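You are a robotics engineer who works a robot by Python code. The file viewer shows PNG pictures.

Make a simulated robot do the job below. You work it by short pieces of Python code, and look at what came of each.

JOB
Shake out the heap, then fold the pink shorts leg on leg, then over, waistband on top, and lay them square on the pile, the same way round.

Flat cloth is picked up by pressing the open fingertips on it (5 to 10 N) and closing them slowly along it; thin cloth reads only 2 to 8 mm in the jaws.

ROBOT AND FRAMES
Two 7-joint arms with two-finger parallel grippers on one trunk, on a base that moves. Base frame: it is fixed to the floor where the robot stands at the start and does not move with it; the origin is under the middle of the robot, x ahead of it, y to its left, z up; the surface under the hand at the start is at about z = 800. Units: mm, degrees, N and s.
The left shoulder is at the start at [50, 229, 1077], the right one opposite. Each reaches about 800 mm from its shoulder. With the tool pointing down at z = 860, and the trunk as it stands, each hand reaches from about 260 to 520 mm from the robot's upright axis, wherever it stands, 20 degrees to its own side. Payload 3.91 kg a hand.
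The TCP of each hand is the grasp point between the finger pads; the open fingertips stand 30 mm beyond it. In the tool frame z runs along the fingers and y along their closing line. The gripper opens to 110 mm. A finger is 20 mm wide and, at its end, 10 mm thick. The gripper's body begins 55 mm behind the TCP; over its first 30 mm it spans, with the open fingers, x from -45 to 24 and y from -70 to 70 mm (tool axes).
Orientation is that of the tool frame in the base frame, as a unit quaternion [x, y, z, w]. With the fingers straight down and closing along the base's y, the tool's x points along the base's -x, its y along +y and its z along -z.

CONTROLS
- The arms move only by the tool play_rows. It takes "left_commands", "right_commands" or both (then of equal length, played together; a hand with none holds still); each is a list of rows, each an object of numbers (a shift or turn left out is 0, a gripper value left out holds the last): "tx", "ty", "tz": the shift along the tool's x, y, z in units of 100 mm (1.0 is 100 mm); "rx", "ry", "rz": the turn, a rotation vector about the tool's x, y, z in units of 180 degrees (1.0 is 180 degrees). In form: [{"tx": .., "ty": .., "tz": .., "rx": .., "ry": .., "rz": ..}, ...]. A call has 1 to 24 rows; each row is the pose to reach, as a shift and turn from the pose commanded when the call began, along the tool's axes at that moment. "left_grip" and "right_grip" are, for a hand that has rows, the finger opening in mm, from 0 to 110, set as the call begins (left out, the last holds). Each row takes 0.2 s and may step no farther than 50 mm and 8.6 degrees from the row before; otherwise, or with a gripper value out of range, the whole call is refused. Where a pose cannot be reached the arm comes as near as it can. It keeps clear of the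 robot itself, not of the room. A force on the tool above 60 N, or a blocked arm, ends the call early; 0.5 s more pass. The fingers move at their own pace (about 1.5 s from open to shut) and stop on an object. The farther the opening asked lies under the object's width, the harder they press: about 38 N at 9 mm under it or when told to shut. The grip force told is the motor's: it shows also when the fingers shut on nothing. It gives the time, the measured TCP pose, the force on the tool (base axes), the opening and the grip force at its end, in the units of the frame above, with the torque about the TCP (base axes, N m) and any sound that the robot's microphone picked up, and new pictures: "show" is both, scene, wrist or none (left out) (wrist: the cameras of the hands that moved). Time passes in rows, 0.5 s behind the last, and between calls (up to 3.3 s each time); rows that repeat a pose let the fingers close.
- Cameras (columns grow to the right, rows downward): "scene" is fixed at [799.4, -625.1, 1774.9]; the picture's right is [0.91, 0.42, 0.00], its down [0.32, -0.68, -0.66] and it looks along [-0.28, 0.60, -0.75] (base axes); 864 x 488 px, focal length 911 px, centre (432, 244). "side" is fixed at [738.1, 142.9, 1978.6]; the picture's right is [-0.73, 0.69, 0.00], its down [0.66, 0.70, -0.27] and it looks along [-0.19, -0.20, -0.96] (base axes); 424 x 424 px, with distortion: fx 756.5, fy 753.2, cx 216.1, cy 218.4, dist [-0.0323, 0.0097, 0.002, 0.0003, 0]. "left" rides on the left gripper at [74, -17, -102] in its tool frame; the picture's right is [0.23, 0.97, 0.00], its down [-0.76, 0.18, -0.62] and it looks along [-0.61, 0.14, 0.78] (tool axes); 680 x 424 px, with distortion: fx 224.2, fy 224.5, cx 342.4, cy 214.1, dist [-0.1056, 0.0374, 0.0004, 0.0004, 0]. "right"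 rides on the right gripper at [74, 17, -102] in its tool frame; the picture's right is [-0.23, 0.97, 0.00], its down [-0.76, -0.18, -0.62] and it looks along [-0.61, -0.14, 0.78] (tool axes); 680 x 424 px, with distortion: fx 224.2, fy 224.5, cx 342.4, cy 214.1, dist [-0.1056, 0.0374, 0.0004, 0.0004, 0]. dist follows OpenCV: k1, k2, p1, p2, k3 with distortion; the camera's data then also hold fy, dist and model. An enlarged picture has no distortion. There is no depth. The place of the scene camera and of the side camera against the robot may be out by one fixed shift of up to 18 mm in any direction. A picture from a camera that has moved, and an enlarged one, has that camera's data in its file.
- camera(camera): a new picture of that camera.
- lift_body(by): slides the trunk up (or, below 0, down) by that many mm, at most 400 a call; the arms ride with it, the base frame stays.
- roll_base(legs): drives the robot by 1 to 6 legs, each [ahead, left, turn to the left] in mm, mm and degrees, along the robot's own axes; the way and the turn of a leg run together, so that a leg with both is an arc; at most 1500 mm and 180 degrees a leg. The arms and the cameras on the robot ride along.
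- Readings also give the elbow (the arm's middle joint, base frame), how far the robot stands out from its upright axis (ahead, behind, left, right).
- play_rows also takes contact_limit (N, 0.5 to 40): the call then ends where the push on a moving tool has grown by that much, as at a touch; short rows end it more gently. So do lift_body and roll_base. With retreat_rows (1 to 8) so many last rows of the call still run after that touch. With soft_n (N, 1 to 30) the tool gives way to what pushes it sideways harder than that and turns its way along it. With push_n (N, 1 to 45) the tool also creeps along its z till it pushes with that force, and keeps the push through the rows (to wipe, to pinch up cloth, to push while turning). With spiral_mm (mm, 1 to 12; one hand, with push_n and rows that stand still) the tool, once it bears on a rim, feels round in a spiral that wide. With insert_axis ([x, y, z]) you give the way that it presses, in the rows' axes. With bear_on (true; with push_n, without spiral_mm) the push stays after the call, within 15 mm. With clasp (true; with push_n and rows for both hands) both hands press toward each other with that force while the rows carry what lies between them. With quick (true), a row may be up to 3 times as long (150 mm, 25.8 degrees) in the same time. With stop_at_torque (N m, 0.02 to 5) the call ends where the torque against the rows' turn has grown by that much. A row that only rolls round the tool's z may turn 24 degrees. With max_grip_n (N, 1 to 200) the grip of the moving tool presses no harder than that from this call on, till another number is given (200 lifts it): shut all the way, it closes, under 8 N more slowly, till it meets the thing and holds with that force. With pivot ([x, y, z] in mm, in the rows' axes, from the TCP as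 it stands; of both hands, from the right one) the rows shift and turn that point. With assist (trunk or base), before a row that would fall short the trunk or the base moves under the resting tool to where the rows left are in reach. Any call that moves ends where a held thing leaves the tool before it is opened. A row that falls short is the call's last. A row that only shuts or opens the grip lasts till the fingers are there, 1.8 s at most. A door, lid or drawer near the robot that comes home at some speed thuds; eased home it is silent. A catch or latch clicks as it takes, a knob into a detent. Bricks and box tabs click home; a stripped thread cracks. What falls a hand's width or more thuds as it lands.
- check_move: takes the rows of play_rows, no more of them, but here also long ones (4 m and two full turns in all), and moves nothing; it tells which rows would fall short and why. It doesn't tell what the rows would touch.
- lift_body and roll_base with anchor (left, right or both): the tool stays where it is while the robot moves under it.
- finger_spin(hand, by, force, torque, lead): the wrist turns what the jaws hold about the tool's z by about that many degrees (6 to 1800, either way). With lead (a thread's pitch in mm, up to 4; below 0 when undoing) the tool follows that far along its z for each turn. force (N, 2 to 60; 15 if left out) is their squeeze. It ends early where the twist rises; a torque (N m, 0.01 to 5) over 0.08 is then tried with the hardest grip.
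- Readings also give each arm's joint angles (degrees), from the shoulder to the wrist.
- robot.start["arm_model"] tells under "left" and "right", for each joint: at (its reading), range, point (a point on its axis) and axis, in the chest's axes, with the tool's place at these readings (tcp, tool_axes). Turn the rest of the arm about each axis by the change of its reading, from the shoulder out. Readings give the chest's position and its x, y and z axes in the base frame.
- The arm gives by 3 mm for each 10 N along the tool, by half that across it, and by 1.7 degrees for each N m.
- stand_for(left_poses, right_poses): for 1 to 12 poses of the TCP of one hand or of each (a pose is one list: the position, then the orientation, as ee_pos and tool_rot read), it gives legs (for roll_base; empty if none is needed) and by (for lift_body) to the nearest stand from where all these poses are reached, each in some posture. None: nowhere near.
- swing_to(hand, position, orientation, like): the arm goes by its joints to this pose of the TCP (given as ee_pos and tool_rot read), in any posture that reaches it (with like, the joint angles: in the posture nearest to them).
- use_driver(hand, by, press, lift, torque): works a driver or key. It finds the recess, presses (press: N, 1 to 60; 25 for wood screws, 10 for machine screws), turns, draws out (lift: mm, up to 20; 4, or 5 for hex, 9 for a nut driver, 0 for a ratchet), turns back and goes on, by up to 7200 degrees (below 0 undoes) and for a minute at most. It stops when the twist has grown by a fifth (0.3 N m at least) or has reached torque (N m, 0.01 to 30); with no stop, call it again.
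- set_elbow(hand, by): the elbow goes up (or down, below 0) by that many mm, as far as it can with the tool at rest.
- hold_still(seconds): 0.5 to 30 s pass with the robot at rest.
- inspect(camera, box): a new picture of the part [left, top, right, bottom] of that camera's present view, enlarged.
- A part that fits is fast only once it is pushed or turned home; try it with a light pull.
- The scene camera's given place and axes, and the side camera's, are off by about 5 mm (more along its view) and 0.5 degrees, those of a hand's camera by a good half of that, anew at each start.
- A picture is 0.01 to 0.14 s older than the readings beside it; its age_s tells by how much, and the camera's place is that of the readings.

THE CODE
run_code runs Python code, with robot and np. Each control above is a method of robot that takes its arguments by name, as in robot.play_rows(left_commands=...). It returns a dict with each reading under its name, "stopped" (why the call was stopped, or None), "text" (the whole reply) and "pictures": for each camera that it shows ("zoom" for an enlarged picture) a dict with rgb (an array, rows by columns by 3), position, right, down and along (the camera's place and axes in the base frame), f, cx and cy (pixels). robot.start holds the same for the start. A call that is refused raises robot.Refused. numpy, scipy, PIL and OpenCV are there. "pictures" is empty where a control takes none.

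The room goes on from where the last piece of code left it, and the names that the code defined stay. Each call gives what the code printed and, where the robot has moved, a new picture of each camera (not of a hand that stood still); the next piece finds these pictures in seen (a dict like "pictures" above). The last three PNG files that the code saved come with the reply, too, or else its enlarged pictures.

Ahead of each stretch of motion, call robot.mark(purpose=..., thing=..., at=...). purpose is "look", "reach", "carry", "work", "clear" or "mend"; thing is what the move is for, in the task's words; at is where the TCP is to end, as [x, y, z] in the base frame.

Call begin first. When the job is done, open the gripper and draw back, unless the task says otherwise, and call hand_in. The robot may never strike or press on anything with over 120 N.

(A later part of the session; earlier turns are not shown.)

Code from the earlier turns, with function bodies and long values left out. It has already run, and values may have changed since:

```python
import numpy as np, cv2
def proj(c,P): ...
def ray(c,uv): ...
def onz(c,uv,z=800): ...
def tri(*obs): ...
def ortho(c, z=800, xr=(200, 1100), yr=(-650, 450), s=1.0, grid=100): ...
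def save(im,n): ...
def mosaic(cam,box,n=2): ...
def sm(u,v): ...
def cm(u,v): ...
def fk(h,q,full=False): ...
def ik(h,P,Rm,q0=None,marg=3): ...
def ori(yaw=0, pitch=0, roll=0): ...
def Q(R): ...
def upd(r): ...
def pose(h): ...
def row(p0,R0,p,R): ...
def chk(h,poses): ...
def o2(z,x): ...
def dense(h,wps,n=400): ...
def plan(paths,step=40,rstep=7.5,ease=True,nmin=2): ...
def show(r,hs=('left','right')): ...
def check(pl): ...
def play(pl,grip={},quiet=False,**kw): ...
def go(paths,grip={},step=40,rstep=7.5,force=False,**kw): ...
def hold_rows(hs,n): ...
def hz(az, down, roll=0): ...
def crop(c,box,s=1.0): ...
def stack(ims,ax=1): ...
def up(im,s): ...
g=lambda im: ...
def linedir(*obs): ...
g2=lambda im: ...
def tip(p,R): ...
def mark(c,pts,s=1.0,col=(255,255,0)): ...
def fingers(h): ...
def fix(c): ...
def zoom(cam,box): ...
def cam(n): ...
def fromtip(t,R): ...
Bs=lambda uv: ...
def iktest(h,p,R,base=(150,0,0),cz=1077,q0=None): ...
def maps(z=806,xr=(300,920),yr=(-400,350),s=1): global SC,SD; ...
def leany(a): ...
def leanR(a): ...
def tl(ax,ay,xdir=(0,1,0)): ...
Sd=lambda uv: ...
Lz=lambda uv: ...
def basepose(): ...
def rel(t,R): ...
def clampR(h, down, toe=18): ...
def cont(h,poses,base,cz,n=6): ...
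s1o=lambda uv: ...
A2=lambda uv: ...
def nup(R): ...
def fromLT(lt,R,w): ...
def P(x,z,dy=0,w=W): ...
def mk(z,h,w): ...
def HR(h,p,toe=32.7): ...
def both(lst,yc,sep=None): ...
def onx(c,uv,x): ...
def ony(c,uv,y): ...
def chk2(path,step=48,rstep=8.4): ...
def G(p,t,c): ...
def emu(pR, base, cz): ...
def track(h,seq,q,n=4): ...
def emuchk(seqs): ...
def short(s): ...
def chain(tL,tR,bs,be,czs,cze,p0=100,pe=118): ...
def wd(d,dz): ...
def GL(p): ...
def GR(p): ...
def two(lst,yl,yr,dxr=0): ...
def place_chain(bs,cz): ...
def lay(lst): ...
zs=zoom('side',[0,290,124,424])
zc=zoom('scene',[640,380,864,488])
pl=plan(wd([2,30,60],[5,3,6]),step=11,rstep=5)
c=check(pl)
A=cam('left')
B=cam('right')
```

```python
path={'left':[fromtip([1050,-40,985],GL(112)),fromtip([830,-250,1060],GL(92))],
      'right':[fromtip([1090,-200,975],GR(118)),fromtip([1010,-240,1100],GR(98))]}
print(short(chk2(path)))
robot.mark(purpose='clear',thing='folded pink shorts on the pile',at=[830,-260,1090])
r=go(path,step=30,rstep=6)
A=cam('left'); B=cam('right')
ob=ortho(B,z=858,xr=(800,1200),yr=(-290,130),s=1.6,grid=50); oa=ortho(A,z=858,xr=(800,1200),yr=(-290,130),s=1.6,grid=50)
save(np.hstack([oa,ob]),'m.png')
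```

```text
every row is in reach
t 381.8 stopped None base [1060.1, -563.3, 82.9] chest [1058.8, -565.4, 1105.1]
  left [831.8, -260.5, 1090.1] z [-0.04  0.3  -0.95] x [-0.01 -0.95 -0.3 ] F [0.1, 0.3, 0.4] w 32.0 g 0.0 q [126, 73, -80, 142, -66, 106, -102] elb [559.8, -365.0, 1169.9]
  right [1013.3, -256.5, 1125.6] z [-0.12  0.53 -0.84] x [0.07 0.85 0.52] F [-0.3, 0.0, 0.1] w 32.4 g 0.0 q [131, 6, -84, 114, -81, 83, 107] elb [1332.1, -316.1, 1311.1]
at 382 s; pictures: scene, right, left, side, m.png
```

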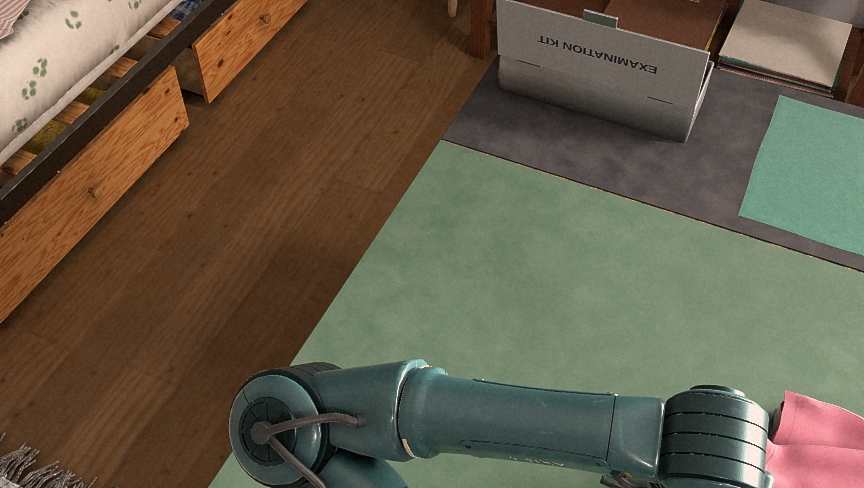

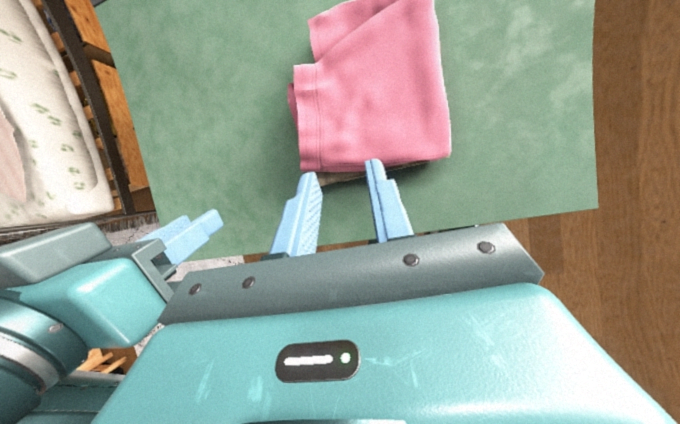

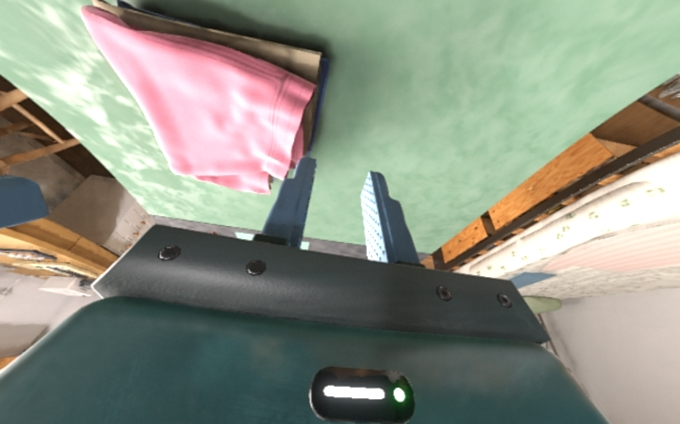

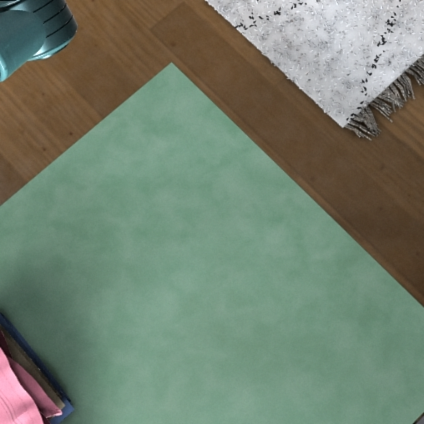

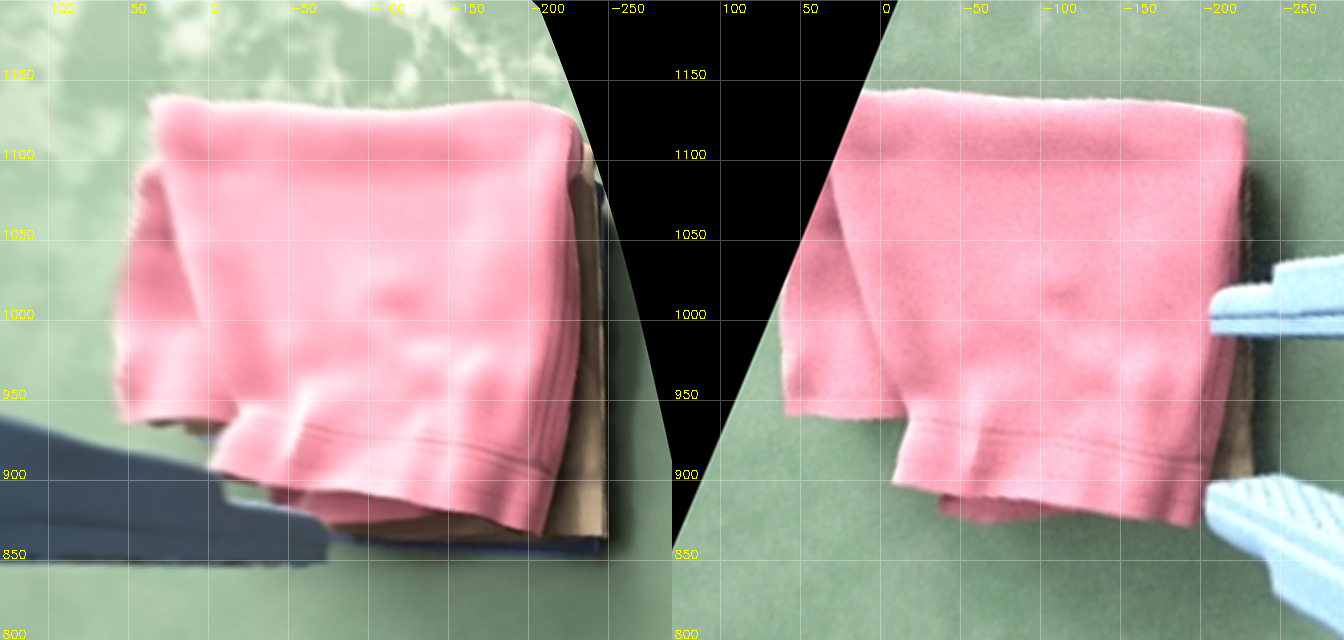

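```python
za=zoom('left',[60,0,350,215]); zb=zoom('right',[260,0,480,200])
save(up(za['rgb'],1.7),'z1.png'); save(up(zb['rgb'],1.7),'z2.png')
for nm,ua,ub in [('wb centre corner',(316,85),(301,169)),('wb outer corner',(285,181),(294,66)),('hem outer',(269,194),(308,21)),('fold centre corner',(84,10),(451,156))]:
    print(nm,tri((A,ua),(B,ub)))
print('beige wb corner',onz(A,(321,53),838))
```

```text
wb centre corner (array([ 864.7, -193.7,  835.3]), [2.7, 2.7])
wb outer corner (array([902.2, -14.7, 869.7]), [2.4, 2.4])
hem outer (array([940. ,  61.6, 852.4]), [0.8, 0.8])
fold centre corner (array([1130.8, -226. ,  851.6]), [2.1, 2.1])
beige wb corner [ 865.24674082 -241.03826402  838.        ]
at 382 s; pictures: z1.png, z2.png
```

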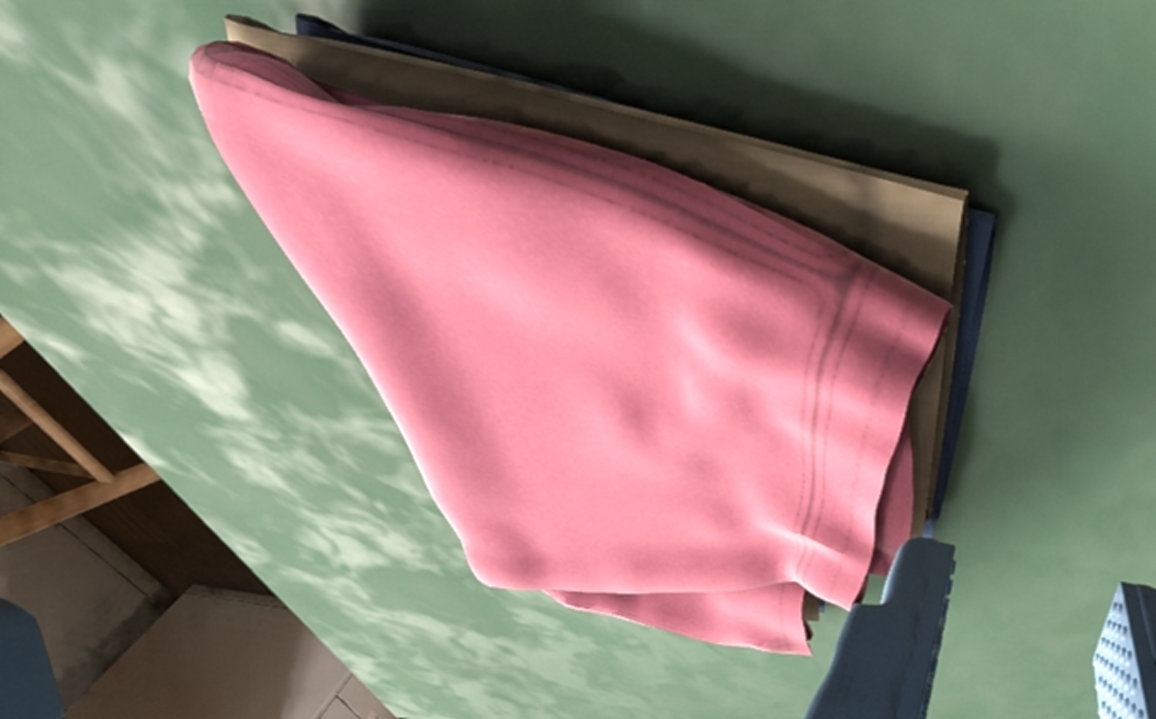

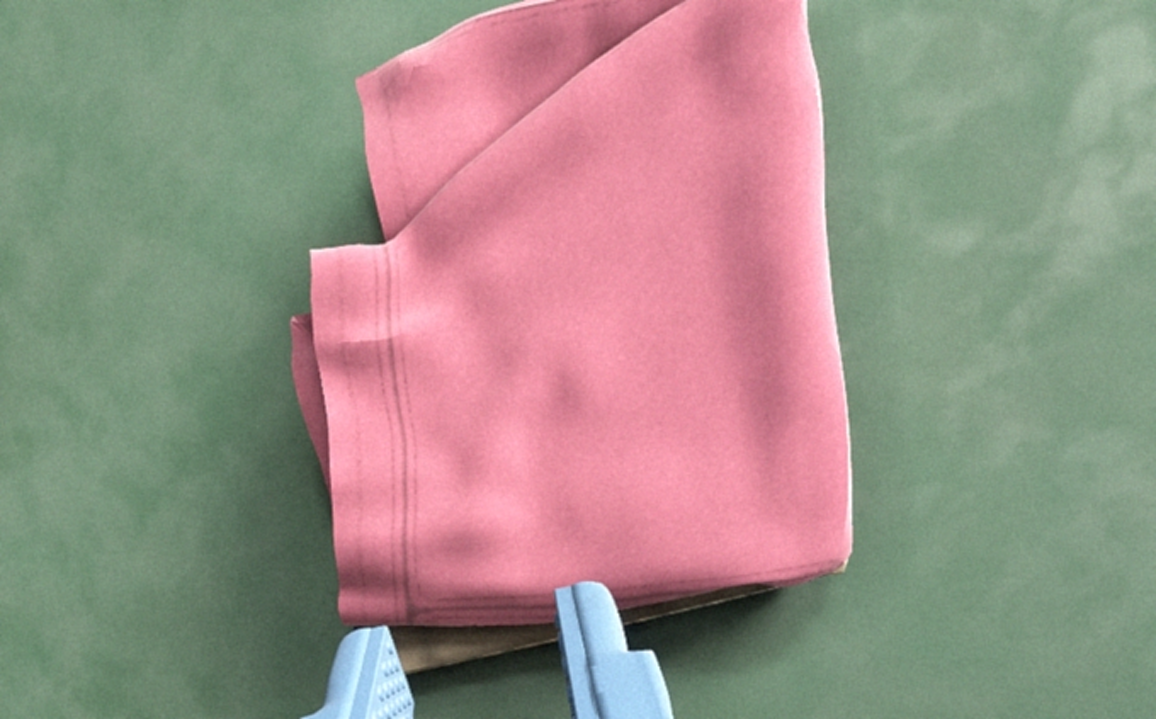

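Request:
hand_in()

```text
Handed in.
```

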